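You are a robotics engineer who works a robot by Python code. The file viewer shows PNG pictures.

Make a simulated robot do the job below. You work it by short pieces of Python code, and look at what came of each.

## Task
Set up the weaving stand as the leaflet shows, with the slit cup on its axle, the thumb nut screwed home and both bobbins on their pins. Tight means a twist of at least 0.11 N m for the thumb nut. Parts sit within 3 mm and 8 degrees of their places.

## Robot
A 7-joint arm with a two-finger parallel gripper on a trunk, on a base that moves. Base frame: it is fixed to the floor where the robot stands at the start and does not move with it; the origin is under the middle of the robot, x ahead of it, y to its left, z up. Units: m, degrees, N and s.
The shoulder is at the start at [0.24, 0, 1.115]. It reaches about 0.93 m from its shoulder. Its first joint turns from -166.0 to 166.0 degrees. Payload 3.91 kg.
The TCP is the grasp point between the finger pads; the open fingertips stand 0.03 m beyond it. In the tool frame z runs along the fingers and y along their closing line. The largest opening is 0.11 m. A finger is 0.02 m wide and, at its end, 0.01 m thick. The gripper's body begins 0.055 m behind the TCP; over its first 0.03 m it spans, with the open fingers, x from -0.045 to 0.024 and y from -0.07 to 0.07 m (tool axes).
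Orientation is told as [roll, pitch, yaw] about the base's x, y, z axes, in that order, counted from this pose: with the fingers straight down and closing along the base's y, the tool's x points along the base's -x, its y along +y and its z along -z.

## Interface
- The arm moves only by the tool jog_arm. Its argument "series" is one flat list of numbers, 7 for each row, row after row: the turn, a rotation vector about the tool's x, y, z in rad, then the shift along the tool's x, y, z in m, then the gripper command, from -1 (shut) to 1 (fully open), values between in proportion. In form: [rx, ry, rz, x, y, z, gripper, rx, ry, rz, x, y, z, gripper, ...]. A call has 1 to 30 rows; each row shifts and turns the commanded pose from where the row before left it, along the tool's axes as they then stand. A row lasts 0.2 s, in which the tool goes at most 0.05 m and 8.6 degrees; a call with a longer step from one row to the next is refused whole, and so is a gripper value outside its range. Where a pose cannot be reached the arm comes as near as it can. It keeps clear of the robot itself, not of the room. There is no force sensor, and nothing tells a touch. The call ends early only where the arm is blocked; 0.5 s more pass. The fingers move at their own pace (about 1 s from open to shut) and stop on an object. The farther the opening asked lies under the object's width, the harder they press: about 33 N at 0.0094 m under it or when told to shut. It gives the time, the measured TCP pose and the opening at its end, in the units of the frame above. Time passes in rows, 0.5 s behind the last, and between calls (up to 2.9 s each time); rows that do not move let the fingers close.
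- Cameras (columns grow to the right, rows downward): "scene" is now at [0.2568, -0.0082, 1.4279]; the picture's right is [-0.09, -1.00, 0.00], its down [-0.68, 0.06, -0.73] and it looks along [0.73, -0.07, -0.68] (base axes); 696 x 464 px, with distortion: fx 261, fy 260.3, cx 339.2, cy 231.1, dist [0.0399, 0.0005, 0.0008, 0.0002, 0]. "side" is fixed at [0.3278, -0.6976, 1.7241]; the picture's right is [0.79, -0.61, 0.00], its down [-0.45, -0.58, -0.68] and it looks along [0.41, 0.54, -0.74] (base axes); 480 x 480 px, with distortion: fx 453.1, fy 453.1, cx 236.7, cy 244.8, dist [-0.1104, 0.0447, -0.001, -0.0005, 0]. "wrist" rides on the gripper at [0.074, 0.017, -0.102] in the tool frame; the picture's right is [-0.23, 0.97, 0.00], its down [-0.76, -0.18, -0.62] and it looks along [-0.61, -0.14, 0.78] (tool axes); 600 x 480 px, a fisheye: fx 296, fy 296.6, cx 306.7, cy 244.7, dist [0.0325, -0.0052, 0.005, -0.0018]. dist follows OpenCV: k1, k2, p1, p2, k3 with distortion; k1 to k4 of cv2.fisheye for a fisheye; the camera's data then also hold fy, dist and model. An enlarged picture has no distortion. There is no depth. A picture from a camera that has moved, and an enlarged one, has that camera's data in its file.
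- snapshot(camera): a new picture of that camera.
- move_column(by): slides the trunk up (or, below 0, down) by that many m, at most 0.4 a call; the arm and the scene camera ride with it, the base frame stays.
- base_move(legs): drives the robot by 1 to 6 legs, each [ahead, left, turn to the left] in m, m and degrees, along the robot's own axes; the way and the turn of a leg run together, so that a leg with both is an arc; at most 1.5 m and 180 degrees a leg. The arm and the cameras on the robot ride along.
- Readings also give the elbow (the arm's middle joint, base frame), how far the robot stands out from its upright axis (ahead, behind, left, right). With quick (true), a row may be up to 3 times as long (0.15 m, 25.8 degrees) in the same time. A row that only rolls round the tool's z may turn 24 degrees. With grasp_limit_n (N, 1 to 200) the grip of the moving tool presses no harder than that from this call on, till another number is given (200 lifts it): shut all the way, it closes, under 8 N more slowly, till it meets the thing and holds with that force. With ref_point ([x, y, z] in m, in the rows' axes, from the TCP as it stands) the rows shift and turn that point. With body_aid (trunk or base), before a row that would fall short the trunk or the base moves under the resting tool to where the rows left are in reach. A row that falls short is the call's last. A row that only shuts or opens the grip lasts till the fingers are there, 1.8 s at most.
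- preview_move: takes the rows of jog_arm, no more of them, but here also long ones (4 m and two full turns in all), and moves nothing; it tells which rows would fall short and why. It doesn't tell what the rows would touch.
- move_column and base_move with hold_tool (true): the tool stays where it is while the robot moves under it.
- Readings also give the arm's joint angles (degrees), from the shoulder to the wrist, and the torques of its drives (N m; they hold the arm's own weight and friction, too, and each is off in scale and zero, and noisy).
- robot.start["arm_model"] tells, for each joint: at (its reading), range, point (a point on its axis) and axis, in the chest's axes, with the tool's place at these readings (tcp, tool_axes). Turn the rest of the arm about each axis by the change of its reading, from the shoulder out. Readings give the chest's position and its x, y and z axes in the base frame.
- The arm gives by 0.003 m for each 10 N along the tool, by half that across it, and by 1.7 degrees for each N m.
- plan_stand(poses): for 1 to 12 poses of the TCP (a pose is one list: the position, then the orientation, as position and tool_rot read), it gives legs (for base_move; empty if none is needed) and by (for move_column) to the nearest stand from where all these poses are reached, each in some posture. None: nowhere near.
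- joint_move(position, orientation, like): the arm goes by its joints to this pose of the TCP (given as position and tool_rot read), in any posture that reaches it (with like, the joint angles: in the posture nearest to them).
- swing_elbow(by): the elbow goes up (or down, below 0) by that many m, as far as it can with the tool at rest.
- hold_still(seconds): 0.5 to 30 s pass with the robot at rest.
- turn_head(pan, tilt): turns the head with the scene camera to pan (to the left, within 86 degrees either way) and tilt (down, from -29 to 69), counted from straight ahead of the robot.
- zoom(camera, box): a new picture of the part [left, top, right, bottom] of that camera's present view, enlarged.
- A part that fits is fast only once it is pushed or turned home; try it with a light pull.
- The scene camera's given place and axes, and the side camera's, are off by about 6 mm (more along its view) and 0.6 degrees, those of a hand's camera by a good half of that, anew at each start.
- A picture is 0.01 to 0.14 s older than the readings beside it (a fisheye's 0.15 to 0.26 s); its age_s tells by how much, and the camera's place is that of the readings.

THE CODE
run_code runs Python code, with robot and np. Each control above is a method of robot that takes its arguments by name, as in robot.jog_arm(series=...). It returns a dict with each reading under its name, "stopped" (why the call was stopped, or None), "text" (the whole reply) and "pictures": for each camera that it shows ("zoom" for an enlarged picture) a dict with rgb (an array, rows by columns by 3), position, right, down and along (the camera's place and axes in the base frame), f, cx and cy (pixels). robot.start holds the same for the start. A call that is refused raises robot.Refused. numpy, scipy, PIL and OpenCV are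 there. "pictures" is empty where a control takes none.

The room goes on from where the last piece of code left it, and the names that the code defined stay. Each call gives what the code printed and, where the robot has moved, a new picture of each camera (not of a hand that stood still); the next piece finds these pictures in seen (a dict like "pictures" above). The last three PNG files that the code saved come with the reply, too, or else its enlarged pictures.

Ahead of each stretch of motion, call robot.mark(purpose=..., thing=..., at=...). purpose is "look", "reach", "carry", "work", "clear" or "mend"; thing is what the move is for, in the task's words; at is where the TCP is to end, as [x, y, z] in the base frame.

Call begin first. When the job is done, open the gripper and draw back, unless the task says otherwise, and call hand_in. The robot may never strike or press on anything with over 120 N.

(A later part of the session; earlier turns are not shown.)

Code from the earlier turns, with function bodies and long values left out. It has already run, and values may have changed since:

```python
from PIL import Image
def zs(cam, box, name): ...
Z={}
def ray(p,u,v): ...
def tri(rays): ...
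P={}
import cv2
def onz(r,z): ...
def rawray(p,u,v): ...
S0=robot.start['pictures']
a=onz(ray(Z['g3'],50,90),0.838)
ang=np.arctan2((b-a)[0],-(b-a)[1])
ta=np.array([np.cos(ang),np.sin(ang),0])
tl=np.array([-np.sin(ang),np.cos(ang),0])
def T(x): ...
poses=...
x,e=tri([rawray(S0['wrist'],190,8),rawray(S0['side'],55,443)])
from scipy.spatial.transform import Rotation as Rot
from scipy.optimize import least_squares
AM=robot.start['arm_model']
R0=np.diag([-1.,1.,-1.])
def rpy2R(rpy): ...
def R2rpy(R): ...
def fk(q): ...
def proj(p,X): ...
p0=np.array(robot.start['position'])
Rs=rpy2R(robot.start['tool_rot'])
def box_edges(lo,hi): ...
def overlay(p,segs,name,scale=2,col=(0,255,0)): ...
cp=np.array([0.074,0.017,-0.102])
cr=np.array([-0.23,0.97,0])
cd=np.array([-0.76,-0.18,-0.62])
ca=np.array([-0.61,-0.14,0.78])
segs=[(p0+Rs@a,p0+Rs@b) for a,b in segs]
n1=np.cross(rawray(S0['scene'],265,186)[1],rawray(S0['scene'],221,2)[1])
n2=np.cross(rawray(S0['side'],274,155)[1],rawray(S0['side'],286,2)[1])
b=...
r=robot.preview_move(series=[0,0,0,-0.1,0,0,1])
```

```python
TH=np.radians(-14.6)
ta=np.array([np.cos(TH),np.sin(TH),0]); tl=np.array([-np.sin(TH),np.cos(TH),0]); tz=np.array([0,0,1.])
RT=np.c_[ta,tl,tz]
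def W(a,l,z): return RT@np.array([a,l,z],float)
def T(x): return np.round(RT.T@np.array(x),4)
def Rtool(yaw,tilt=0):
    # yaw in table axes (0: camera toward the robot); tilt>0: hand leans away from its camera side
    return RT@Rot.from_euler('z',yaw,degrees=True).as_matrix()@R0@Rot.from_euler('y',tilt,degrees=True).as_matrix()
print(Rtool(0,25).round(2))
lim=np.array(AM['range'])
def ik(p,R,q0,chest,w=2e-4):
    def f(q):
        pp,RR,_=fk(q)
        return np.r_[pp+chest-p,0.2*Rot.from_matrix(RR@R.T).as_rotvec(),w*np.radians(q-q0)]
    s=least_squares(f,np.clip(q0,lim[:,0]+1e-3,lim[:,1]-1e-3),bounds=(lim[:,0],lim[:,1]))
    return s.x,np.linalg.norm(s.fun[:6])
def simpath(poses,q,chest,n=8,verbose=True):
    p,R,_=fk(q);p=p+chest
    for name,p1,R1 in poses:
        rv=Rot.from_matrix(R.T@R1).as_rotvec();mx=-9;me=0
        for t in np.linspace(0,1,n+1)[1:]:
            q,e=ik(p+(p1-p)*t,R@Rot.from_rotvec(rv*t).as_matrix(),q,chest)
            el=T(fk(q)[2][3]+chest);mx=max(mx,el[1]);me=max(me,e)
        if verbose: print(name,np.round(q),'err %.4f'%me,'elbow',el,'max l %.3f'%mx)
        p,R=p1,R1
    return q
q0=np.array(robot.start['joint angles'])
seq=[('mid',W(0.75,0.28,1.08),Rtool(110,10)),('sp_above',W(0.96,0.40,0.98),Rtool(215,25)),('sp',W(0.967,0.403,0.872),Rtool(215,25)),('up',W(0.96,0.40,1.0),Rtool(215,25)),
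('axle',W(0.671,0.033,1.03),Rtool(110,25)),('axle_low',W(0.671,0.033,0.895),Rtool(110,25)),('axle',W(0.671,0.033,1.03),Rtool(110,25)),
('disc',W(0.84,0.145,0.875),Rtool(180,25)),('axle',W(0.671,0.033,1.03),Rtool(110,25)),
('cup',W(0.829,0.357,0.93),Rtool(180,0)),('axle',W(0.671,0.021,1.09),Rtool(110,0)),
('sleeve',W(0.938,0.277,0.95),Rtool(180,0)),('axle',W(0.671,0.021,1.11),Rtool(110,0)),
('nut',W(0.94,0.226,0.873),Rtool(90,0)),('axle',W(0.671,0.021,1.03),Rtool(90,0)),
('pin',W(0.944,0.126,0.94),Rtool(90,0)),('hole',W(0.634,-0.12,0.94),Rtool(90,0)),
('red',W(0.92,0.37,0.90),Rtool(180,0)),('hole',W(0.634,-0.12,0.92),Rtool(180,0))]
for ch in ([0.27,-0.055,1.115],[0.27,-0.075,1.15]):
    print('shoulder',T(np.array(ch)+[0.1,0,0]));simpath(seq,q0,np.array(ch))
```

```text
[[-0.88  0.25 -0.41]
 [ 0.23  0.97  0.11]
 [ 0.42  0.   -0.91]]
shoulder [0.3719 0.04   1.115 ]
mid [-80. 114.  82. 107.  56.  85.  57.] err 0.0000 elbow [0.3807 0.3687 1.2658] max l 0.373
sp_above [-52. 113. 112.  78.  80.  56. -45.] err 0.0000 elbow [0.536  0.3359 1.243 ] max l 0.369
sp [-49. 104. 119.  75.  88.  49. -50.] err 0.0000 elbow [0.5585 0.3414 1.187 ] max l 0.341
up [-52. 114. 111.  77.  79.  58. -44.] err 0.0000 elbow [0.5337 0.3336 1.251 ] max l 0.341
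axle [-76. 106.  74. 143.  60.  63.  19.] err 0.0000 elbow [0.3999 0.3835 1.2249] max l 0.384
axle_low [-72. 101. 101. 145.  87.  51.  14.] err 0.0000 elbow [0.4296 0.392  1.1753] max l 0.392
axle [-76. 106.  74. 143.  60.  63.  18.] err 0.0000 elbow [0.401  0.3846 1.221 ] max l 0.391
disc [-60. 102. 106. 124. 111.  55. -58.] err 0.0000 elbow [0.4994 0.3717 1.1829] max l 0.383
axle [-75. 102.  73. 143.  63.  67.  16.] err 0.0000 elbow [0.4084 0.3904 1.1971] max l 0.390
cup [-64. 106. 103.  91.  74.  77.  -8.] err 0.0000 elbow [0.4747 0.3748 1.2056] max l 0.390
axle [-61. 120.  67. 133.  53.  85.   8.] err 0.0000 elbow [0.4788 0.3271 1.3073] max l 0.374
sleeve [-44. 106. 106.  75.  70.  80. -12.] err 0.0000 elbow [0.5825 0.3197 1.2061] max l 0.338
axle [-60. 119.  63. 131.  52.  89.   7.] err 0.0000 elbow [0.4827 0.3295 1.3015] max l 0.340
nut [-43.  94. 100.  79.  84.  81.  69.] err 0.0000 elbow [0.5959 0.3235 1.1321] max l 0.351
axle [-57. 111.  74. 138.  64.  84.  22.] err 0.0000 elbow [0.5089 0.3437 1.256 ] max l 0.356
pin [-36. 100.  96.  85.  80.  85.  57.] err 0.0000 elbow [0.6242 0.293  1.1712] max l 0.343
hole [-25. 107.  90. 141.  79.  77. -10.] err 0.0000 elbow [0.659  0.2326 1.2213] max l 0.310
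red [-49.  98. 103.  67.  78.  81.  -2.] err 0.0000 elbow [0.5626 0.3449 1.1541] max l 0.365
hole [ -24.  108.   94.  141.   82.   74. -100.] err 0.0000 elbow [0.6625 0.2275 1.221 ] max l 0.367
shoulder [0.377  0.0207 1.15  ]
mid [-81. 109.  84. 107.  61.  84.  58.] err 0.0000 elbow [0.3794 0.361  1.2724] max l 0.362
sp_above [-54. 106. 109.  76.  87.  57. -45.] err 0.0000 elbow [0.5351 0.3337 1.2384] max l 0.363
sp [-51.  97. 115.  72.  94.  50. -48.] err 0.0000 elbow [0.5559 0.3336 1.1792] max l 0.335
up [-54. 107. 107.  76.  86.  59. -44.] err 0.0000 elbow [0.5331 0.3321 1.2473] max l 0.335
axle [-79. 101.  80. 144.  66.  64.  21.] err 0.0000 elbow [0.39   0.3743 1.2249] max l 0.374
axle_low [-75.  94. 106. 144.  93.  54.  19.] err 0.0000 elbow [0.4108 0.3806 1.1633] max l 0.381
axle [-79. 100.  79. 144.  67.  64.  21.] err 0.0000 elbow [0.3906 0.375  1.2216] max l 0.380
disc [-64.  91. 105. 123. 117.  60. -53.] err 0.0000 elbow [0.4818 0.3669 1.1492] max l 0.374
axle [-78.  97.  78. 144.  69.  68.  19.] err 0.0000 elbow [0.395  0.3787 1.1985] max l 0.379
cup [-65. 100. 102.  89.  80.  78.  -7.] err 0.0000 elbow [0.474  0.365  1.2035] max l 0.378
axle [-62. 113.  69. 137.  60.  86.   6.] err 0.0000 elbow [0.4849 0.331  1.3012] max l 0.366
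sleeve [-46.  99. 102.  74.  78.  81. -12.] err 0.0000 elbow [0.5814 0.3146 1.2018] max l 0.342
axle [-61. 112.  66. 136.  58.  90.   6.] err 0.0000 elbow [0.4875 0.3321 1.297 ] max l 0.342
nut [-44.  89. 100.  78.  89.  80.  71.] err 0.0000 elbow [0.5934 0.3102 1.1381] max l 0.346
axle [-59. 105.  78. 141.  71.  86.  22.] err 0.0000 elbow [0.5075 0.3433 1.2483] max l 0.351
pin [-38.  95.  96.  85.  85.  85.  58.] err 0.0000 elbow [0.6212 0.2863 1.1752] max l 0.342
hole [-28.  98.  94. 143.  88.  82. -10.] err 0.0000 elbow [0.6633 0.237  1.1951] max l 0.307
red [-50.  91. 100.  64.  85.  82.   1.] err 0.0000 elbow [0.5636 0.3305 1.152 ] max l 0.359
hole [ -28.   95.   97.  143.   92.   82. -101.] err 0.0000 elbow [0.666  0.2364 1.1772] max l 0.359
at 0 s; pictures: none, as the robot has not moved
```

```python
LOG=[]
def show(r):
    global last
    last=r;LOG.append({k:v for k,v in r.items() if k!='pictures'})
    print('stopped',r['stopped'],'| t',r.get('clock'),'| pos',r['position'],'T',T(r['position']),'rot',r['tool_rot'],'gap',r['finger_gap'])
    print('  q',r['joint angles'],'tau',r['joint torques'],'elbow',T(r['elbow']),'chest',r['chest position'])
robot.mark(purpose='reach',thing='brass spacer ring',at=[1.04,0.15,0.875])
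r=robot.base_move(legs=[[0.10,-0.065,0]]);show(r);print(r['text'])
```

```text
stopped None | t 1.5 | pos [0.5656, 0.1429, 1.1215] T [0.5113 0.2809 1.1215] rot [0.0, -0.1, 0.1] gap 0.11
  q [-105.7, 96.2, 54.1, 129.2, 60.8, 112.5, 148.5] tau [-0.69, 17.81, -5.52, -2.82, -0.02, 0.06, 0.03] elbow [0.1911 0.3435 1.1729] chest [0.2401, -0.0656, 1.1153]
clock: 1.5
position: [0.5656, 0.1429, 1.1215]
tool_rot: [0.0, -0.1, 0.1]
finger_gap: 0.11
joint angles: [-105.7, 96.2, 54.1, 129.2, 60.8, 112.5, 148.5]
joint torques: [-0.69, 17.81, -5.52, -2.82, -0.02, 0.06, 0.03]
elbow: [0.2715, 0.2842, 1.1729]
trunk travel left (down, up): [-0.63, 0.053]
robot x, y, heading: [0.0986, -0.0654, 0.1]
stands out: [0.516, 0.34, 0.423, 0.34]
chest position: [0.2401, -0.0656, 1.1153]
chest axes: [[1.0, 0.0004, -0.0006], [-0.0004, 1.0, 0.0004], [0.0006, -0.0004, 1.0]]
head pan, tilt: [-5.4, 42.9]
at 2 s; pictures: scene, wrist, side
```

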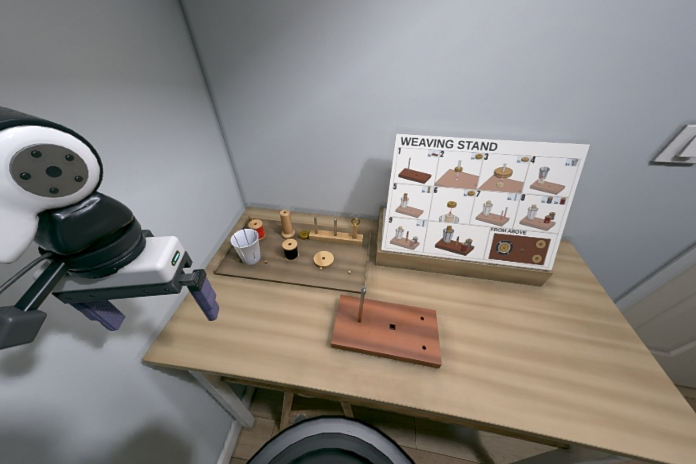

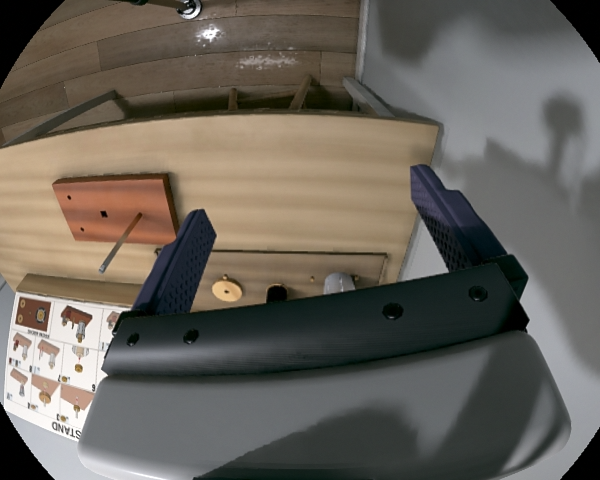

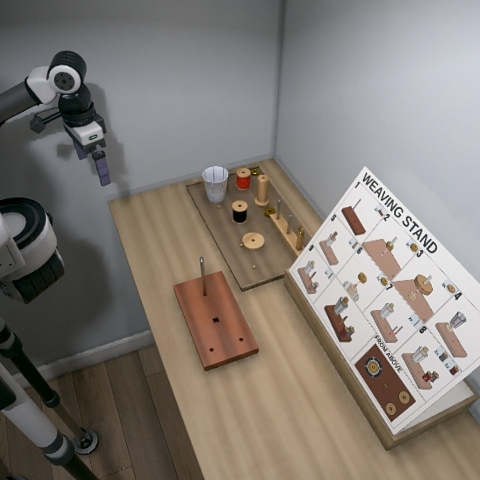

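```python
from scipy.ndimage import map_coordinates, gaussian_filter
SZ={'scene':(696,464),'side':(480,480),'wrist':(600,480)}
def rawproj(p,X):
    X=np.atleast_2d(X)-np.array(p['position'])
    C=np.c_[X@np.array(p['right']),X@np.array(p['down']),X@np.array(p['along'])]
    K=np.array([[p['f'],0,p['cx']],[0,p.get('fy',p['f']),p['cy']],[0,0,1]])
    if p.get('model')=='fisheye':
        u=cv2.fisheye.projectPoints(C[None],np.zeros(3),np.zeros(3),K,np.array(p['dist']))[0][0]
    else: u=cv2.projectPoints(C,np.zeros(3),np.zeros(3),K,np.array(p['dist']))[0][:,0]
    return u
CUR={}
def refresh(cams=('scene','side','wrist')):
    for c in cams:
        CUR[c]=robot.snapshot(camera=c)['pictures'][c]
def zoomat(cam,X,half=None,mag=6):
    u=rawproj(CUR[cam],X)[0];w,h=SZ[cam]
    hw,hh=w/mag/2,h/mag/2
    if not(0<=u[0]<w and 0<=u[1]<h): return None
    cx=np.clip(u[0],hw,w-hw);cy=np.clip(u[1],hh,h-hh)
    r=robot.zoom(camera=cam,box=[int(round(cx-hw)),int(round(cy-hh)),int(round(cx+hw)),int(round(cy+hh))])
    p=r['pictures']['zoom'];p['cam']=cam
    return p
refresh()
for c in CUR: print(c,{a:b for a,b in CUR[c].items() if a!='rgb'})
p=zoomat('wrist',P['sq']);print({a:b for a,b in p.items() if a!='rgb'},p['rgb'].shape);Image.fromarray(p['rgb']).save('a.png')
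p=zoomat('wrist',P['axle_top']);print({a:b for a,b in p.items() if a!='rgb'},p['rgb'].shape);Image.fromarray(p['rgb']).save('b.png')
p=zoomat('scene',P['axle_top']);print({a:b for a,b in p.items() if a!='rgb'},p['rgb'].shape);Image.fromarray(p['rgb']).save('c.png')
```

```text
scene {'position': array([ 0.3575, -0.0725,  1.4277]), 'right': array([-9.330e-02, -9.956e-01, -3.000e-04]), 'down': array([-0.6783,  0.0638, -0.732 ]), 'along': array([ 0.7289, -0.0681, -0.6813]), 'f': 261.0, 'cx': 339.2, 'cy': 231.1, 'fy': 260.3, 'dist': array([0.0399, 0.0005, 0.0008, 0.0002, 0.    ]), 'model': 'radial', 'age_s': 0.03}
side {'position': array([ 0.3278, -0.6976,  1.7241]), 'right': array([ 0.7939, -0.608 ,  0.    ]), 'down': array([-0.4477, -0.5846, -0.6767]), 'along': array([ 0.4114,  0.5372, -0.7363]), 'f': 453.1, 'cx': 236.7, 'cy': 244.8, 'fy': 453.1, 'dist': array([-0.1104,  0.0447, -0.001 , -0.0005,  0.    ]), 'model': 'radial', 'age_s': 0.049}
wrist {'position': array([0.4923, 0.1595, 1.2255]), 'right': array([0.2264, 0.974 , 0.0027]), 'down': array([ 0.7614, -0.1787,  0.6232]), 'along': array([ 0.6075, -0.1391, -0.782 ]), 'f': 296.0, 'cx': 306.7, 'cy': 244.7, 'fy': 296.6, 'dist': array([ 0.0325, -0.0052,  0.005 , -0.0018]), 'model': 'fisheye', 'age_s': 0.255}
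{'position': array([0.4923, 0.1595, 1.2255]), 'right': array([0.2264, 0.974 , 0.0027]), 'down': array([ 0.7614, -0.1787,  0.6232]), 'along': array([ 0.6075, -0.1391, -0.782 ]), 'f': 1060.8, 'cx': 1186.6, 'cy': 445.3, 'age_s': 0.255, 'cam': 'wrist'} (600, 600, 3)
{'position': array([0.4923, 0.1595, 1.2255]), 'right': array([0.2264, 0.974 , 0.0027]), 'down': array([ 0.7614, -0.1787,  0.6232]), 'along': array([ 0.6075, -0.1391, -0.782 ]), 'f': 1045.1, 'cx': 1196.1, 'cy': 175.8, 'age_s': 0.255, 'cam': 'wrist'} (600, 600, 3)
{'position': array([ 0.3575, -0.0725,  1.4277]), 'right': array([-9.330e-02, -9.956e-01, -3.000e-04]), 'down': array([-0.6783,  0.0638, -0.732 ]), 'along': array([ 0.7289, -0.0681, -0.6813]), 'f': 1564.8, 'cx': 206.3, 'cy': -107.3, 'age_s': 0.03, 'cam': 'scene'} (460, 696, 3)
at 2 s; pictures: a.png, b.png, c.png
```

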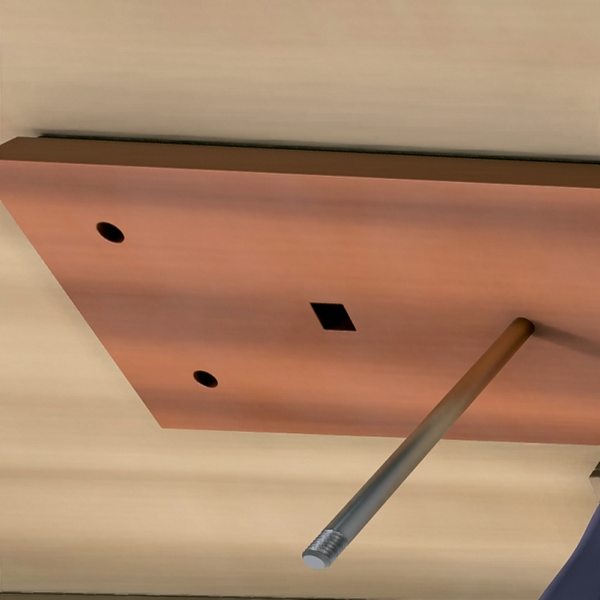

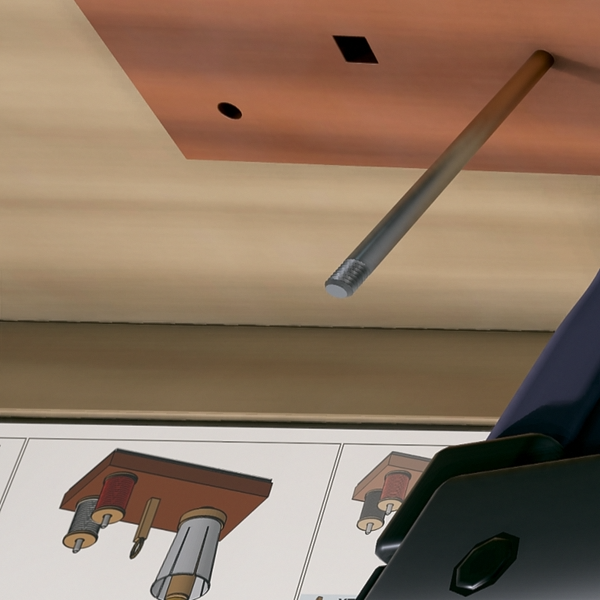

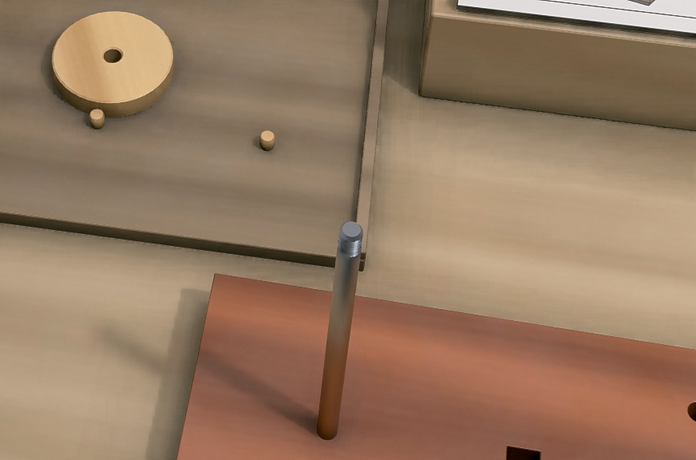

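```python
def shape_pts(kind,r,rot=0,n=72):
    if kind=='o':
        t=np.arange(n)*2*np.pi/n;N=np.c_[np.cos(t),np.sin(t)];return N*r,N
    if kind=='sq':
        s=np.linspace(-0.75,0.75,n//4);Q=[];N=[]
        for k in range(4):
            a=rot+k*np.pi/2;nn=np.array([np.cos(a),np.sin(a)]);tt=np.array([-nn[1],nn[0]])
            Q+=[r*(nn+si*tt) for si in s];N+=[nn]*len(s)
        return np.array(Q),np.array(N)
def rectify(p,X,half,res,E=None):
    E=RT if E is None else E
    g=np.arange(-half,half+res/2,res);A,B=np.meshgrid(g,g)
    Q=X+A.reshape(-1,1)*E[:,0]+B.reshape(-1,1)*E[:,1]
    u=proj(p,Q).astype(np.float32).reshape(len(g),len(g),2)
    return cv2.remap(p['rgb'],u[...,0],u[...,1],cv2.INTER_CUBIC).astype(float),g
DBG=[]
def fitc(p,X,r,search=0.005,kind='o',pol=0,rtol=0.12,E=None,label='',arc=None,rot=0):
    # pol +1: outside brighter, -1: inside brighter, 0: any colour edge. arc: (centre deg, half deg) in E axes
    E=RT if E is None else E
    X=np.array(X,float);half=r*1.45+search+0.001;res=half/130
    im,g=rectify(p,X,half,res,E)
    pix=np.linalg.norm(X-p['position'])/p['f']
    sg=max(0.8,0.6*pix/res)
    gx=gaussian_filter(im,(sg,sg,0),order=(0,1,0));gy=gaussian_filter(im,(sg,sg,0),order=(1,0,0))
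    def resp(Q,N):
        c=[(Q[...,1]-g[0])/res,(Q[...,0]-g[0])/res]
        d=np.stack([map_coordinates(gx[...,k],c,order=1)*N[...,0]+map_coordinates(gy[...,k],c,order=1)*N[...,1] for k in range(3)],-1)
        return np.linalg.norm(d,axis=-1) if pol==0 else pol*d.sum(-1)/1.73
    def shp(rr,ro):
        Q,N=shape_pts(kind,rr,ro)
        if arc is not None:
            m=N@np.array([np.cos(np.radians(arc[0])),np.sin(np.radians(arc[0]))])>=np.cos(np.radians(arc[1]));Q,N=Q[m],N[m]
        return Q,N
    st=max(res*1.5,search/25);o=np.arange(-search,search+st/2,st);OX,OY=np.meshgrid(o,o);O=np.c_[OX.ravel(),OY.ravel()]
    best=(-1e9,)
    for rr in r*np.linspace(1-rtol,1+rtol,7):
        Q,N=shp(rr,rot);v=resp(O[:,None]+Q[None],np.broadcast_to(N,(len(O),)+N.shape));s=(np.sign(v)*np.sqrt(np.abs(v))).mean(1);i=s.argmax()
        if s[i]>best[0]: best=(s[i],O[i].copy(),rr)
    _,c,rr=best;ro=rot
    for win in (max(2.5*pix,2*st),max(1.5*pix,st)):
        Q,N=shp(rr,ro);t=np.linspace(-win,win,41)
        v=resp(c+Q[:,None]+t[None,:,None]*N[:,None],np.broadcast_to(N[:,None],(len(Q),41,2)))
        i=v.argmax(1);ok=(i>0)&(i<40)&(v.max(1)>0.25*np.median(v.max(1)));d=t[i]
        Ep=c+Q+d[:,None]*N
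        A=np.c_[N,np.ones(len(N))] if kind=='o' else np.c_[N,np.ones(len(N)),N[:,1]*Q[:,0]-N[:,0]*Q[:,1]]
        if ok.sum()<8: break
        s=least_squares(lambda x:(A[ok]@x-d[ok])*1e3,np.zeros(A.shape[1]),loss='cauchy',f_scale=0.4*pix*1e3)
        c=c+s.x[:2];rr+=s.x[2]
        if kind!='o': ro+=s.x[3]
    rms=np.median(np.abs(s.fun)) if ok.sum()>=8 else 9
    Xc=X+c[0]*E[:,0]+c[1]*E[:,1]
    d8=np.clip(255*(np.clip(im,0,255)/255)**0.75,0,255).astype(np.uint8).copy()
    for e in (c+shp(rr,ro)[0])[::2]: cv2.circle(d8,(int(round((e[0]-g[0])/res)),int(round((e[1]-g[0])/res))),1,(0,255,0),-1)
    d8=np.ascontiguousarray(d8.transpose(1,0,2)[::-1,::-1]);d8=cv2.resize(d8,(230,230))
    cv2.putText(d8,label,(2,12),cv2.FONT_HERSHEY_SIMPLEX,0.42,(255,255,0),1);DBG.append(d8)
    return dict(X=Xc,uv=proj(p,Xc)[0],r=rr,rms=rms,n=int(ok.sum()),rot=ro,dist=np.linalg.norm(Xc-p['position']))
def montage(name='m.png',cols=6):
    global DBG
    L=DBG+[np.zeros_like(DBG[0])]*(-len(DBG)%cols) if len(DBG)>cols else DBG
    Image.fromarray(np.vstack([np.hstack(L[i:i+cols]) for i in range(0,len(L),cols)])).save(name);DBG=[]
FEAT={'hole_far':('o',0.0045,1),'hole_near':('o',0.0045,1),'sq':('sq',0.0068,1),'axle_top':('o',0.003,0),
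'red_top':('o',0.0047,1),'black_top':('o',0.0047,1),'sleeve_top':('o',0.0045,1),'nut_top':('o',0.004,1),'disc_top':('o',0.0045,1),'spacer_top':('o',0.0047,1),
'pin1_top':('o',0.003,0),'pin2_top':('o',0.003,0)}
P['spacer_top']=np.array([1.049,0.1506,0.852])
PICS={}
def grab(stop,cam,names):
    for n in names:
        p=zoomat(cam,P[n])
        if p is not None: PICS[(stop,cam,n)]=p
grab(1,'scene',[n for n in FEAT if n!='spacer_top']);grab(0,'side',FEAT);grab(1,'wrist',['hole_far','hole_near','sq','axle_top','disc_top'])
FIT={}
for k,p in PICS.items():
    kind,r,pol=FEAT[k[2]]
    FIT[k]=f=fitc(p,P[k[2]],r,search=0.008 if k[1]=='wrist' else 0.005,kind=kind,pol=pol,label='%d %s %s'%k)
    print(k,T(f['X']),'r %.2f rms %.2f n %d rot %.1f'%(f['r']*1e3,f['rms'],f['n'],np.degrees(f['rot'])))
montage(cols=7)
```

```text
(1, 'scene', 'hole_far') [ 0.7031 -0.1211  0.8581] r 4.39 rms 0.03 n 72 rot 0.0
(1, 'scene', 'hole_near') [ 0.6343 -0.1199  0.8585] r 4.42 rms 0.03 n 72 rot 0.0
(1, 'scene', 'sq') [ 0.6699 -0.053   0.8585] r 6.51 rms 0.03 n 72 rot -1.4
(1, 'scene', 'axle_top') [0.6718 0.0215 0.9928] r 3.01 rms 0.03 n 71 rot 0.0
(1, 'scene', 'red_top') [0.9206 0.3726 0.8948] r 4.57 rms 0.04 n 72 rot 0.0
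(1, 'scene', 'black_top') [0.8547 0.2432 0.8937] r 4.57 rms 0.04 n 72 rot 0.0
(1, 'scene', 'sleeve_top') [0.9391 0.2787 0.9374] r 4.37 rms 0.03 n 72 rot 0.0
(1, 'scene', 'nut_top') [0.9405 0.2277 0.8563] r 4.23 rms 0.08 n 69 rot 0.0
(1, 'scene', 'disc_top') [0.8519 0.1458 0.8529] r 4.40 rms 0.04 n 72 rot 0.0
(1, 'scene', 'pin1_top') [0.9452 0.1878 0.9268] r 3.02 rms 0.12 n 71 rot 0.0
(1, 'scene', 'pin2_top') [0.9456 0.1269 0.9265] r 3.03 rms 0.10 n 71 rot 0.0
(0, 'side', 'hole_far') [ 0.7018 -0.122   0.8581] r 4.46 rms 0.03 n 72 rot 0.0
(0, 'side', 'hole_near') [ 0.633  -0.1208  0.8585] r 4.44 rms 0.03 n 72 rot 0.0
(0, 'side', 'sq') [ 0.6687 -0.0539  0.8585] r 6.52 rms 0.03 n 72 rot -1.1
(0, 'side', 'axle_top') [0.6671 0.0167 0.9928] r 2.41 rms 0.09 n 35 rot 0.0
(0, 'side', 'red_top') [0.9185 0.3679 0.8948] r 4.54 rms 0.07 n 72 rot 0.0
(0, 'side', 'black_top') [0.8529 0.2405 0.8937] r 4.59 rms 0.04 n 72 rot 0.0
(0, 'side', 'sleeve_top') [0.9368 0.2753 0.9374] r 4.38 rms 0.03 n 72 rot 0.0
(0, 'side', 'nut_top') [0.9383 0.2249 0.8563] r 4.24 rms 0.09 n 72 rot 0.0
(0, 'side', 'disc_top') [0.8503 0.1437 0.8529] r 4.45 rms 0.06 n 72 rot 0.0
(0, 'side', 'spacer_top') [0.9767 0.4094 0.852 ] r 4.28 rms 0.07 n 69 rot 0.0
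(0, 'side', 'pin1_top') [0.9431 0.1857 0.9268] r 3.12 rms 0.08 n 66 rot 0.0
(0, 'side', 'pin2_top') [0.9436 0.1257 0.9265] r 3.07 rms 0.09 n 70 rot 0.0
(1, 'wrist', 'hole_far') [ 0.703  -0.1263  0.8581] r 4.30 rms 0.09 n 72 rot 0.0
(1, 'wrist', 'hole_near') [ 0.6349 -0.1247  0.8585] r 4.32 rms 0.04 n 72 rot 0.0
(1, 'wrist', 'sq') [ 0.6706 -0.058   0.8585] r 6.40 rms 0.04 n 72 rot -1.2
(1, 'wrist', 'axle_top') [0.6737 0.0176 0.9928] r 2.96 rms 0.03 n 71 rot 0.0
(1, 'wrist', 'disc_top') [0.851  0.1386 0.8529] r 4.30 rms 0.07 n 71 rot 0.0
at 2 s; pictures: m.png
```

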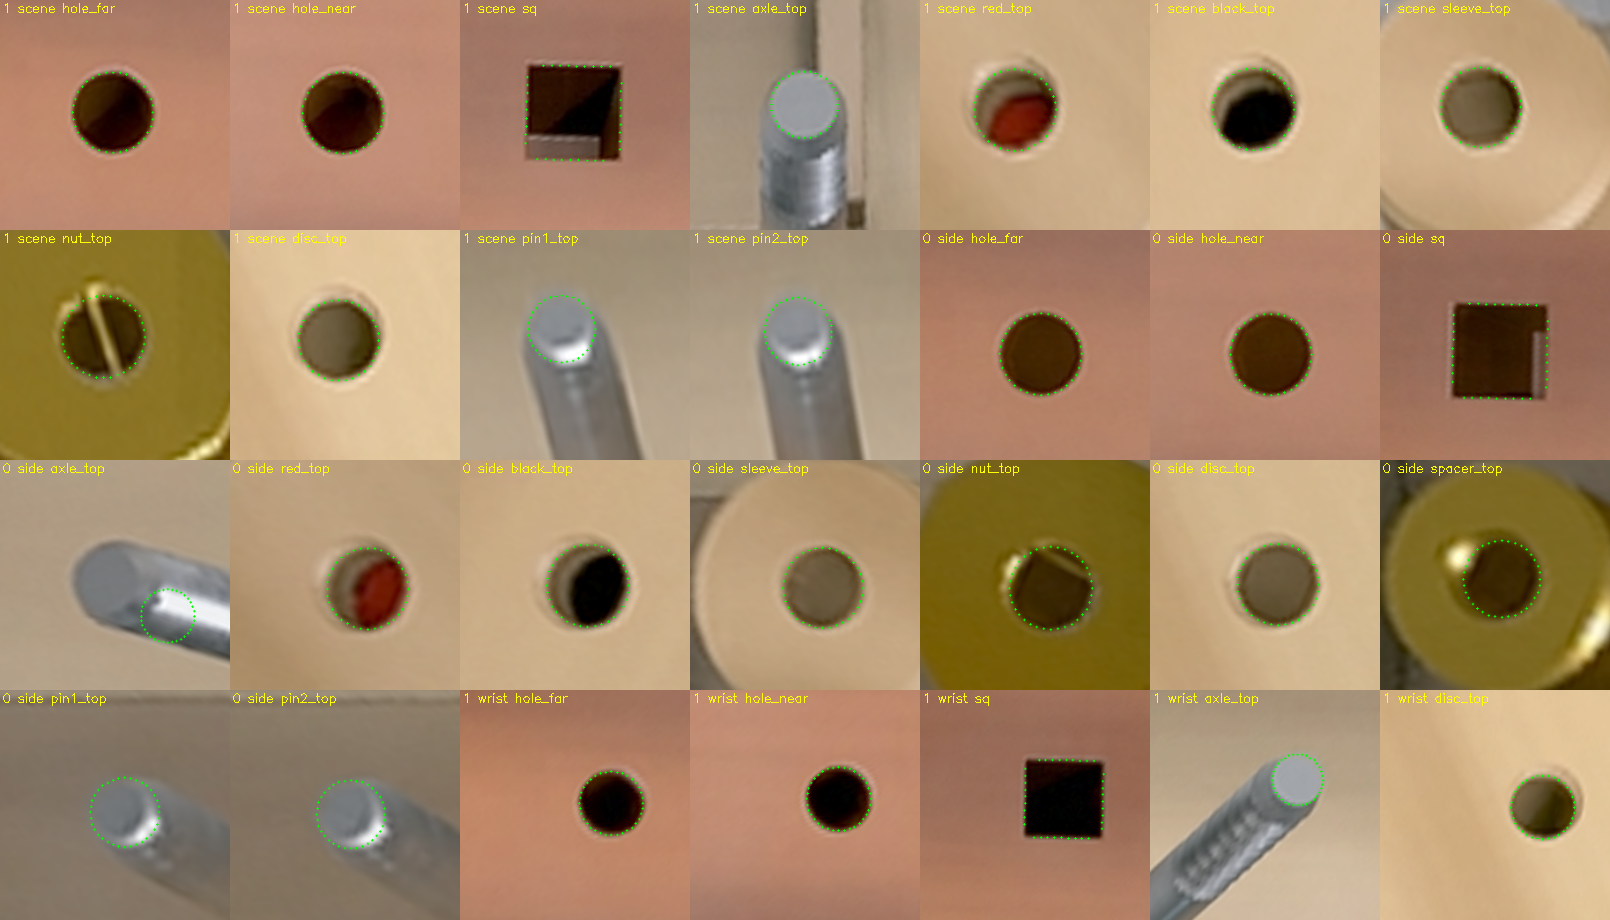

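```python
FEAT.update({'red_top':('o',0.021,0),'black_top':('o',0.021,0),'sleeve_top':('o',0.0135,0),'nut_top':('o',0.0147,0),'disc_top':('o',0.0285,0),'spacer_top':('o',0.0115,0),'cup_top':('o',0.037,0)})
grab(1,'scene',['cup_top']);grab(0,'side',['cup_top'])
for n in ['red_top','black_top','sleeve_top','nut_top','disc_top','cup_top']: PICS[(0,'scene',n)]=dict(Z['h1'],cam='scene')
for n in ['hole_far','hole_near','sq','axle_top']: PICS[(0,'scene',n)]=dict(Z['h3'],cam='scene')
FIT={}
for k,p in PICS.items():
    if k[2].startswith('pin'): continue
    kind,r,pol=FEAT[k[2]]
    s=0.008 if k[1]=='wrist' else (0.0015 if k[2]=='axle_top' else 0.003)
    FIT[k]=f=fitc(p,P[k[2]],r,search=s,kind=kind,pol=pol,label='%d %s %s'%k,rtol=0.06)
    print(k,T(f['X']),'r %.2f rms %.2f n %d rot %.1f'%(f['r']*1e3,f['rms'],f['n'],np.degrees(f['rot'])))
montage(cols=8)
```

```text
(1, 'scene', 'hole_far') [ 0.7031 -0.1211  0.8581] r 4.39 rms 0.03 n 72 rot 0.0
(1, 'scene', 'hole_near') [ 0.6343 -0.1199  0.8585] r 4.42 rms 0.03 n 72 rot 0.0
(1, 'scene', 'sq') [ 0.6699 -0.053   0.8585] r 6.51 rms 0.03 n 72 rot -1.3
(1, 'scene', 'axle_top') [0.6717 0.0215 0.9928] r 3.01 rms 0.03 n 70 rot 0.0
(1, 'scene', 'red_top') [0.9206 0.3726 0.8948] r 21.35 rms 0.11 n 72 rot 0.0
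(1, 'scene', 'black_top') [0.8547 0.2432 0.8937] r 21.25 rms 0.07 n 72 rot 0.0
(1, 'scene', 'sleeve_top') [0.9391 0.2787 0.9374] r 14.24 rms 0.09 n 59 rot 0.0
(1, 'scene', 'nut_top') [0.9402 0.2277 0.8563] r 15.82 rms 0.20 n 72 rot 0.0
(1, 'scene', 'disc_top') [0.8519 0.1458 0.8529] r 29.31 rms 0.09 n 72 rot 0.0
(0, 'side', 'hole_far') [ 0.7018 -0.122   0.8581] r 4.46 rms 0.03 n 72 rot 0.0
(0, 'side', 'hole_near') [ 0.633  -0.1208  0.8585] r 4.44 rms 0.03 n 72 rot 0.0
(0, 'side', 'sq') [ 0.6687 -0.0539  0.8585] r 6.52 rms 0.03 n 72 rot -1.1
(0, 'side', 'axle_top') [0.6703 0.0223 0.9928] r 3.01 rms 0.05 n 54 rot 0.0
(0, 'side', 'red_top') [0.9185 0.3679 0.8948] r 21.14 rms 0.10 n 72 rot 0.0
(0, 'side', 'black_top') [0.8528 0.2405 0.8937] r 21.13 rms 0.07 n 72 rot 0.0
(0, 'side', 'sleeve_top') [0.9368 0.2753 0.9374] r 14.11 rms 0.06 n 59 rot 0.0
(0, 'side', 'nut_top') [0.9382 0.2246 0.8563] r 15.75 rms 0.14 n 59 rot 0.0
(0, 'side', 'disc_top') [0.8503 0.1437 0.8529] r 29.19 rms 0.09 n 72 rot 0.0
(0, 'side', 'spacer_top') [0.9767 0.4094 0.852 ] r 13.08 rms 0.08 n 71 rot 0.0
(1, 'wrist', 'hole_far') [ 0.703  -0.1263  0.8581] r 4.30 rms 0.09 n 72 rot 0.0
(1, 'wrist', 'hole_near') [ 0.6349 -0.1247  0.8585] r 4.32 rms 0.04 n 72 rot 0.0
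(1, 'wrist', 'sq') [ 0.6706 -0.058   0.8585] r 6.40 rms 0.04 n 72 rot -1.1
(1, 'wrist', 'axle_top') [0.6737 0.0176 0.9928] r 2.96 rms 0.03 n 71 rot 0.0
(1, 'wrist', 'disc_top') [0.851  0.1385 0.8529] r 28.85 rms 0.09 n 72 rot 0.0
(1, 'scene', 'cup_top') [0.8304 0.3592 0.9241] r 36.80 rms 0.19 n 70 rot 0.0
(0, 'side', 'cup_top') [0.8276 0.3559 0.9241] r 36.43 rms 0.15 n 68 rot 0.0
(0, 'scene', 'red_top') [0.9219 0.3725 0.8948] r 21.36 rms 0.17 n 66 rot 0.0
(0, 'scene', 'black_top') [0.8559 0.2431 0.8937] r 21.28 rms 0.09 n 72 rot 0.0
(0, 'scene', 'sleeve_top') [0.9387 0.2781 0.9374] r 15.06 rms 0.09 n 59 rot 0.0
(0, 'scene', 'nut_top') [0.9414 0.2276 0.8563] r 15.74 rms 0.18 n 72 rot 0.0
(0, 'scene', 'disc_top') [0.8531 0.1459 0.8529] r 29.32 rms 0.08 n 72 rot 0.0
(0, 'scene', 'cup_top') [0.8321 0.3589 0.9241] r 36.80 rms 0.22 n 72 rot 0.0
(0, 'scene', 'hole_far') [ 0.704  -0.1207  0.8581] r 4.36 rms 0.04 n 72 rot 0.0
(0, 'scene', 'hole_near') [ 0.6351 -0.1195  0.8585] r 4.38 rms 0.03 n 72 rot 0.0
(0, 'scene', 'sq') [ 0.6709 -0.0527  0.8585] r 6.44 rms 0.03 n 72 rot -1.0
(0, 'scene', 'axle_top') [0.6729 0.0217 0.9928] r 3.01 rms 0.05 n 64 rot 0.0
at 2 s; pictures: m.png
```

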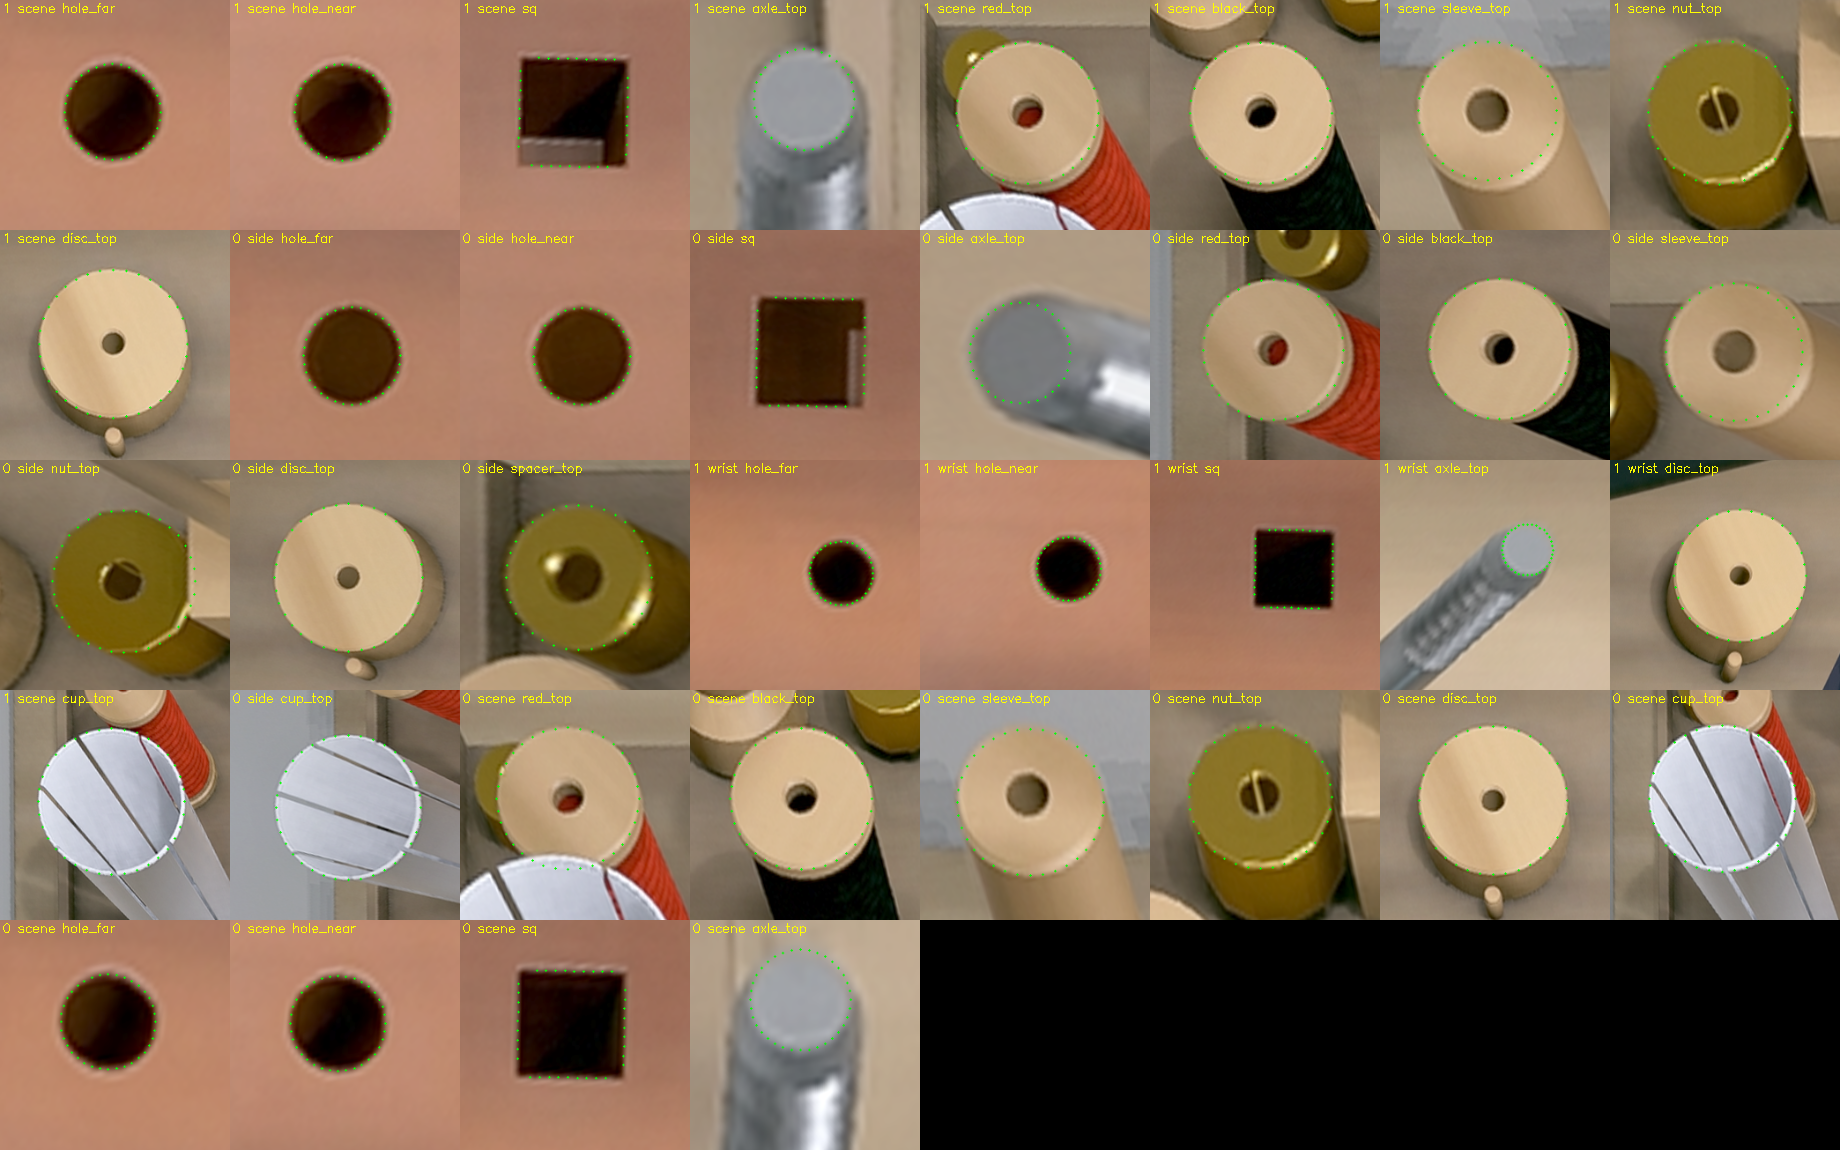

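```python
def cur():
    return np.array(last['position'],float), rpy2R(last['tool_rot'])
def g_of(gap): return float(np.clip(gap/0.055-1,-1,1))
def rows_from(poses,p,R):
    out=[]
    for p1,R1,g in poses:
        out+=list(Rot.from_matrix(R.T@R1).as_rotvec())+list(R.T@(p1-p))+[g];p,R=p1,R1
    return [float(x) for x in out]
def tcp_for(X,R,off): return np.array(X)-R@np.array(off)
OFF_SP=np.array([-0.004,0,0.03])
Rsp=Rtool(270,25);psp=tcp_for(W(0.977,0.410,0.8415+0.0036),Rsp,OFF_SP);print(T(psp))
ch=np.array(last['chest position']);q=np.array(last['joint angles'])
seq=[('m1',W(0.65,0.29,1.10),Rtool(100,8)),('m2',W(0.82,0.33,1.06),Rtool(190,17)),('above',psp+[0,0,0.11],Rsp),('sp',psp,Rsp),('above',psp+[0,0,0.13],Rsp),
('m3',W(0.82,0.22,1.04),Rtool(200,25)),('axle',W(0.671,0.033,1.03),Rtool(130,25)),('axle_low',W(0.671,0.033,0.895),Rtool(130,25))]
simpath(seq,q,ch)
p,R=cur()
r=robot.preview_move(series=rows_from([(a,b,0) for _,a,b in seq],p,R));print(r['text'])
p=zoomat('side',P['spacer_top']);im,g=rectify(p,W(0.977,0.41,0.847),0.05,0.0002);Image.fromarray(im.astype(np.uint8).transpose(1,0,2)[::-1,::-1]).save('a.png')
```

```text
[0.977  0.4009 0.874 ]
m1 [-92. 113.  76. 112.  55.  91.  70.] err 0.0000 elbow [0.2862 0.3454 1.2665] max l 0.348
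m2 [-71. 124. 100.  97.  62.  62. -17.] err 0.0000 elbow [0.4036 0.3204 1.3117] max l 0.345
above [-27. 108. 128.  42.  75.  78. -86.] err 0.0000 elbow [0.6266 0.2318 1.2046] max l 0.317
sp [-26.  99. 131.  42.  78.  70. -90.] err 0.0000 elbow [0.6358 0.2354 1.15  ] max l 0.236
above [-26. 109. 127.  41.  75.  80. -84.] err 0.0000 elbow [0.6263 0.229  1.212 ] max l 0.236
m3 [-69. 124.  94. 116.  82.  57. -55.] err 0.0000 elbow [0.4116 0.3179 1.3129] max l 0.318
axle [-78. 109.  75. 143.  68.  59.  -2.] err 0.0000 elbow [0.3669 0.3611 1.24  ] max l 0.361
axle_low [-72. 102. 102. 145.  97.  49. -10.] err 0.0000 elbow [0.4026 0.3724 1.1856] max l 0.372
every row is in reach
at 2 s; pictures: scene, wrist, side, a.png
```

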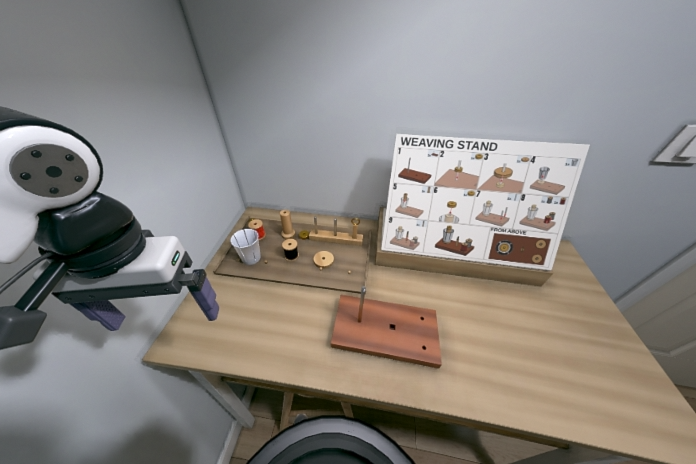

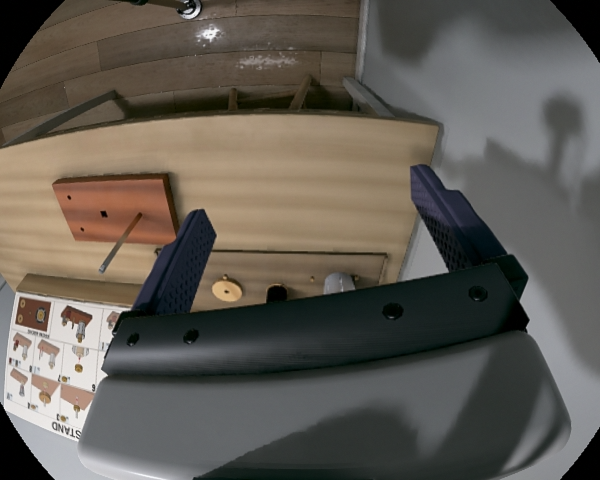

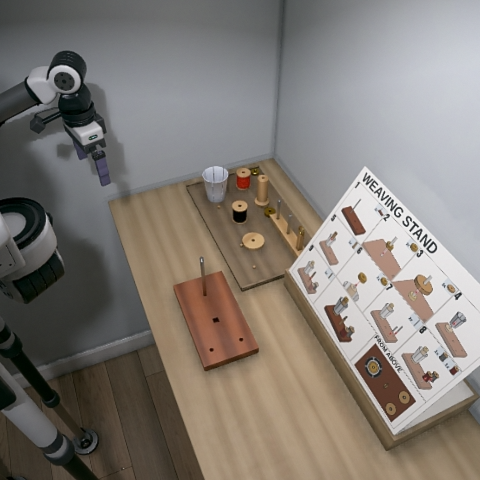

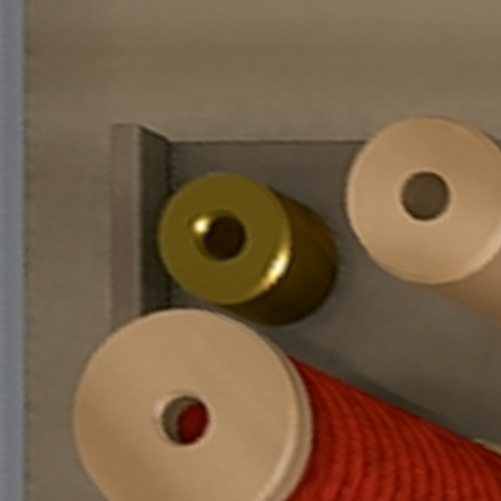

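```python
from scipy.interpolate import PchipInterpolator, CubicSpline
STATE=dict(x=np.r_[T(last['position']),14.6,0.0],g=1.0)   # table a,l,z, yaw, tilt
def pose_of(x): return W(*x[:3]),Rtool(x[3],x[4])
def plan(wps,g=None,v=0.045,w=8.2,ramp=2.5,gspan=(0,0.6),x0=None,vend=None):
    X=np.array([STATE['x'] if x0 is None else x0]+[np.array(a,float) for a in wps])
    d=np.diff(X,axis=0);c=np.maximum(np.linalg.norm(d[:,:3],axis=1)/v,np.hypot(d[:,3],d[:,4])/w)+1e-6
    s=np.r_[0,np.cumsum(c)]
    f=PchipInterpolator(s,X) if len(X)>2 else (lambda t:X[0]+np.outer(t/s[-1],X[1]-X[0]))
    tt=np.linspace(0,s[-1],600);Y=f(tt);dd=np.diff(Y,axis=0)
    vv=np.full(len(dd),v)
    if vend is not None:   # slower over the last vend[0] metres
        rem=np.cumsum(np.linalg.norm(dd[::-1,:3],axis=1))[::-1];vv=np.minimum(v,vend[1]+np.maximum(0,rem-vend[0])*0.6)
    cc=np.r_[0,np.cumsum(np.maximum(np.linalg.norm(dd[:,:3],axis=1)/vv,np.hypot(dd[:,3],dd[:,4])/w)+1e-9)]
    n=1
    while True:
        k=np.arange(n)+0.5;sp=np.minimum(1,np.minimum(k+0.3,n-k+0.3)/ramp)
        if sp.sum()>=cc[-1]: break
        n+=1
    u=np.cumsum(sp)/sp.sum()*cc[-1];Y=f(np.interp(u,cc,tt))
    g0=STATE['g'];g1=g0 if g is None else g
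    G=g0+(g1-g0)*np.clip(((np.arange(n)+1)/n-gspan[0])/(gspan[1]-gspan[0]),0,1)
    return Y,G
def run(Y,G,**kw):
    i=0
    while i<len(Y):
        j=min(len(Y),i+30)
        p,R=pose_of(STATE['x'])
        r=robot.jog_arm(series=rows_from([pose_of(y)+(float(g),) for y,g in zip(Y[i:j],G[i:j])],p,R),**kw)
        STATE['x']=np.array(Y[j-1]);STATE['g']=float(G[j-1]);show(r)
        pm,Rm=cur();pc,Rc=pose_of(STATE['x'])
        print('  rows',j-i,'meas-cmd mm',np.round(RT.T@(pm-pc)*1e3,1),'deg',np.round(np.degrees(RT.T@Rot.from_matrix(Rm@Rc.T).as_rotvec()),2))
        if r['stopped']: print(r['text']);break
        i=j
    return r
def go(wps,g=None,limit=None,**kw):
    Y,G=plan(wps,g,**kw)
    return run(Y,G,**({} if limit is None else dict(grasp_limit_n=limit)))
Y,G=plan([[0.70,0.30,1.10,115,10],[0.89,0.36,1.03,220,22]],g_of(0.046));print(len(Y));print(np.round(Y,3)[::3])
robot.mark(purpose='reach',thing='brass spacer ring',at=list(psp))
r=run(Y,G);print(r['pictures'].keys())
```

```text
28
[[  0.516   0.281   1.121  17.124   0.234]
 [  0.557   0.282   1.12   38.574   2.259]
 [  0.602   0.286   1.115  62.225   4.569]
 [  0.646   0.292   1.109  85.868   6.956]
 [  0.69    0.298   1.102 109.503   9.417]
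 [  0.733   0.306   1.093 133.131  11.955]
 [  0.776   0.318   1.08  156.749  14.576]
 [  0.819   0.332   1.063 180.358  17.28 ]
 [  0.861   0.348   1.044 203.957  20.063]
 [  0.89    0.36    1.03  220.     22.   ]]
stopped None | t 7.6 | pos [0.9526, 0.1235, 1.0332] T [0.8907 0.3596 1.0332] rot [0.0, 21.9, -154.3] gap 0.0457
  q [-59.5, 111.2, 97.0, 86.2, 85.9, 71.2, -53.8] tau [-1.14, 25.59, -6.99, -2.8, 0.25, -0.2, 0.01] elbow [0.4706 0.3391 1.2422] chest [0.24, -0.0656, 1.1155]
  rows 28 meas-cmd mm [ 0.7 -0.4  3.2] deg [-0.06  0.08  0.3 ]
dict_keys([])
at 8 s; pictures: scene, wrist, side
```

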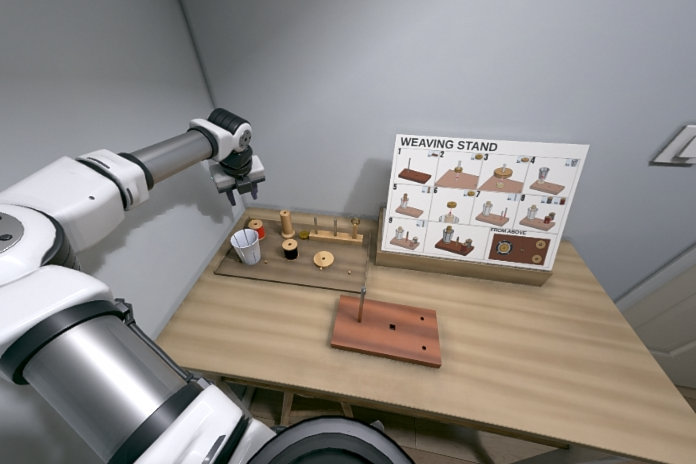

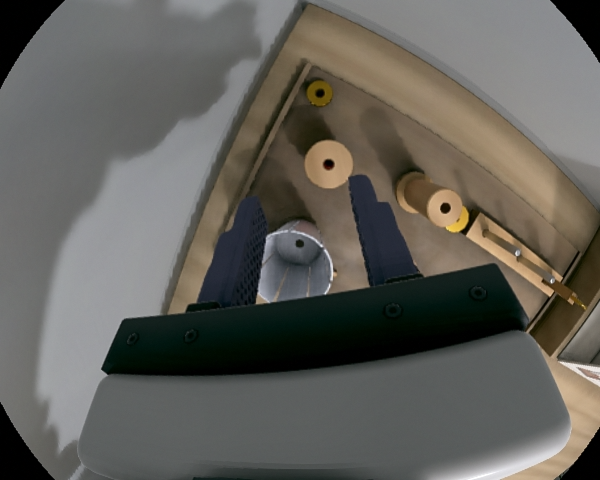

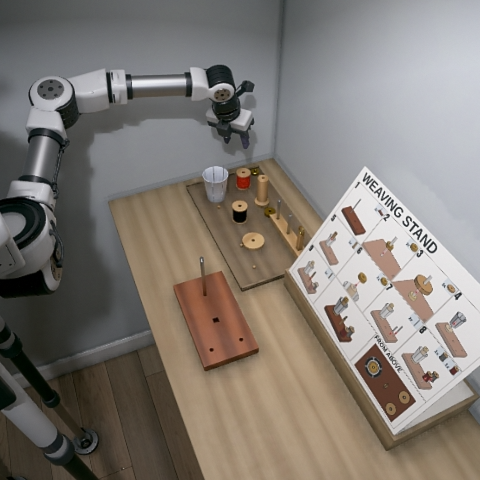

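```python
STOP={0:{k:v for k,v in robot.start.items() if k not in('pictures','arm_model')},1:LOG[0],2:LOG[-1]}
CMD={2:STATE['x'].copy()}
WCAM={0:{a:b for a,b in S0['wrist'].items() if a!='rgb'},1:{a:b for a,b in PICS[(1,'wrist','sq')].items() if a!='rgb'}}
refresh();WCAM[2]={a:b for a,b in CUR['wrist'].items() if a!='rgb'}
P['cup_hole']=W(0.829,0.357,0.844);FEAT['cup_hole']=('o',0.0046,1)
names=['spacer_top','red_top','sleeve_top','cup_hole','pin1_top','pin2_top','cup_top']
FEAT['pin1_top']=FEAT['pin2_top']=('o',0.0026,0);FEAT['spacer_top']=('o',0.013,0);FEAT['sleeve_top']=('o',0.0145,0);FEAT['nut_top']=('o',0.0157,0);FEAT['disc_top']=('o',0.029,0)
grab(2,'wrist',names)
for n in names:
    k=(2,'wrist',n);kind,r,pol=FEAT[n]
    FIT[k]=f=fitc(PICS[k],P[n],r,search=0.008,kind=kind,pol=pol,label='%d %s %s'%k,rtol=0.06)
    print(k,T(f['X']),'r %.2f rms %.2f n %d'%(f['r']*1e3,f['rms'],f['n']))
montage(cols=7)
def camR(p): 
    M=np.c_[p['right'],p['down'],p['along']];U,_,Vt=np.linalg.svd(M);return U@Vt
for s in STOP:
    R=rpy2R(STOP[s]['tool_rot']);pp,RR,_=fk(STOP[s]['joint angles'])
    print(s,np.round(R.T@(WCAM[s]['position']-np.array(STOP[s]['position'])),4),np.round(Rot.from_matrix(R.T@camR(WCAM[s])).as_euler('xyz',degrees=True),2),'fk',np.round(pp+np.array(STOP[s]['chest position'])-STOP[s]['position'],4))
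Image.fromarray(PICS[(2,'wrist','pin2_top')]['rgb']).save('a.png')
Image.fromarray(PICS[(2,'wrist','cup_hole')]['rgb']).save('b.png')
```

```text
(2, 'wrist', 'spacer_top') [0.9745 0.4077 0.852 ] r 13.15 rms 0.03 n 72
(2, 'wrist', 'red_top') [0.9163 0.3655 0.8948] r 21.09 rms 0.04 n 71
(2, 'wrist', 'sleeve_top') [0.9345 0.2721 0.9374] r 14.30 rms 0.08 n 65
(2, 'wrist', 'cup_hole') [0.8244 0.3513 0.844 ] r 4.97 rms 0.05 n 72
(2, 'wrist', 'pin1_top') [0.9403 0.1807 0.9268] r 2.53 rms 0.10 n 63
(2, 'wrist', 'pin2_top') [0.9414 0.12   0.9265] r 2.98 rms 0.06 n 71
(2, 'wrist', 'cup_top') [0.8239 0.3509 0.9241] r 36.30 rms 0.18 n 49
0 [ 0.0745  0.0172 -0.1024] [-3.8500e+01  6.0000e-02  1.0314e+02] fk [ 0.     -0.001  -0.0001]
1 [ 0.0731  0.0167 -0.1041] [-38.45   0.13 103.19] fk [ 0.     -0.0021  0.0022]
2 [ 0.0727  0.0162 -0.1011] [-3.8470e+01  4.0000e-02  1.0302e+02] fk [-0.0012 -0.0019 -0.0009]
at 8 s; pictures: m.png, a.png, b.png
```

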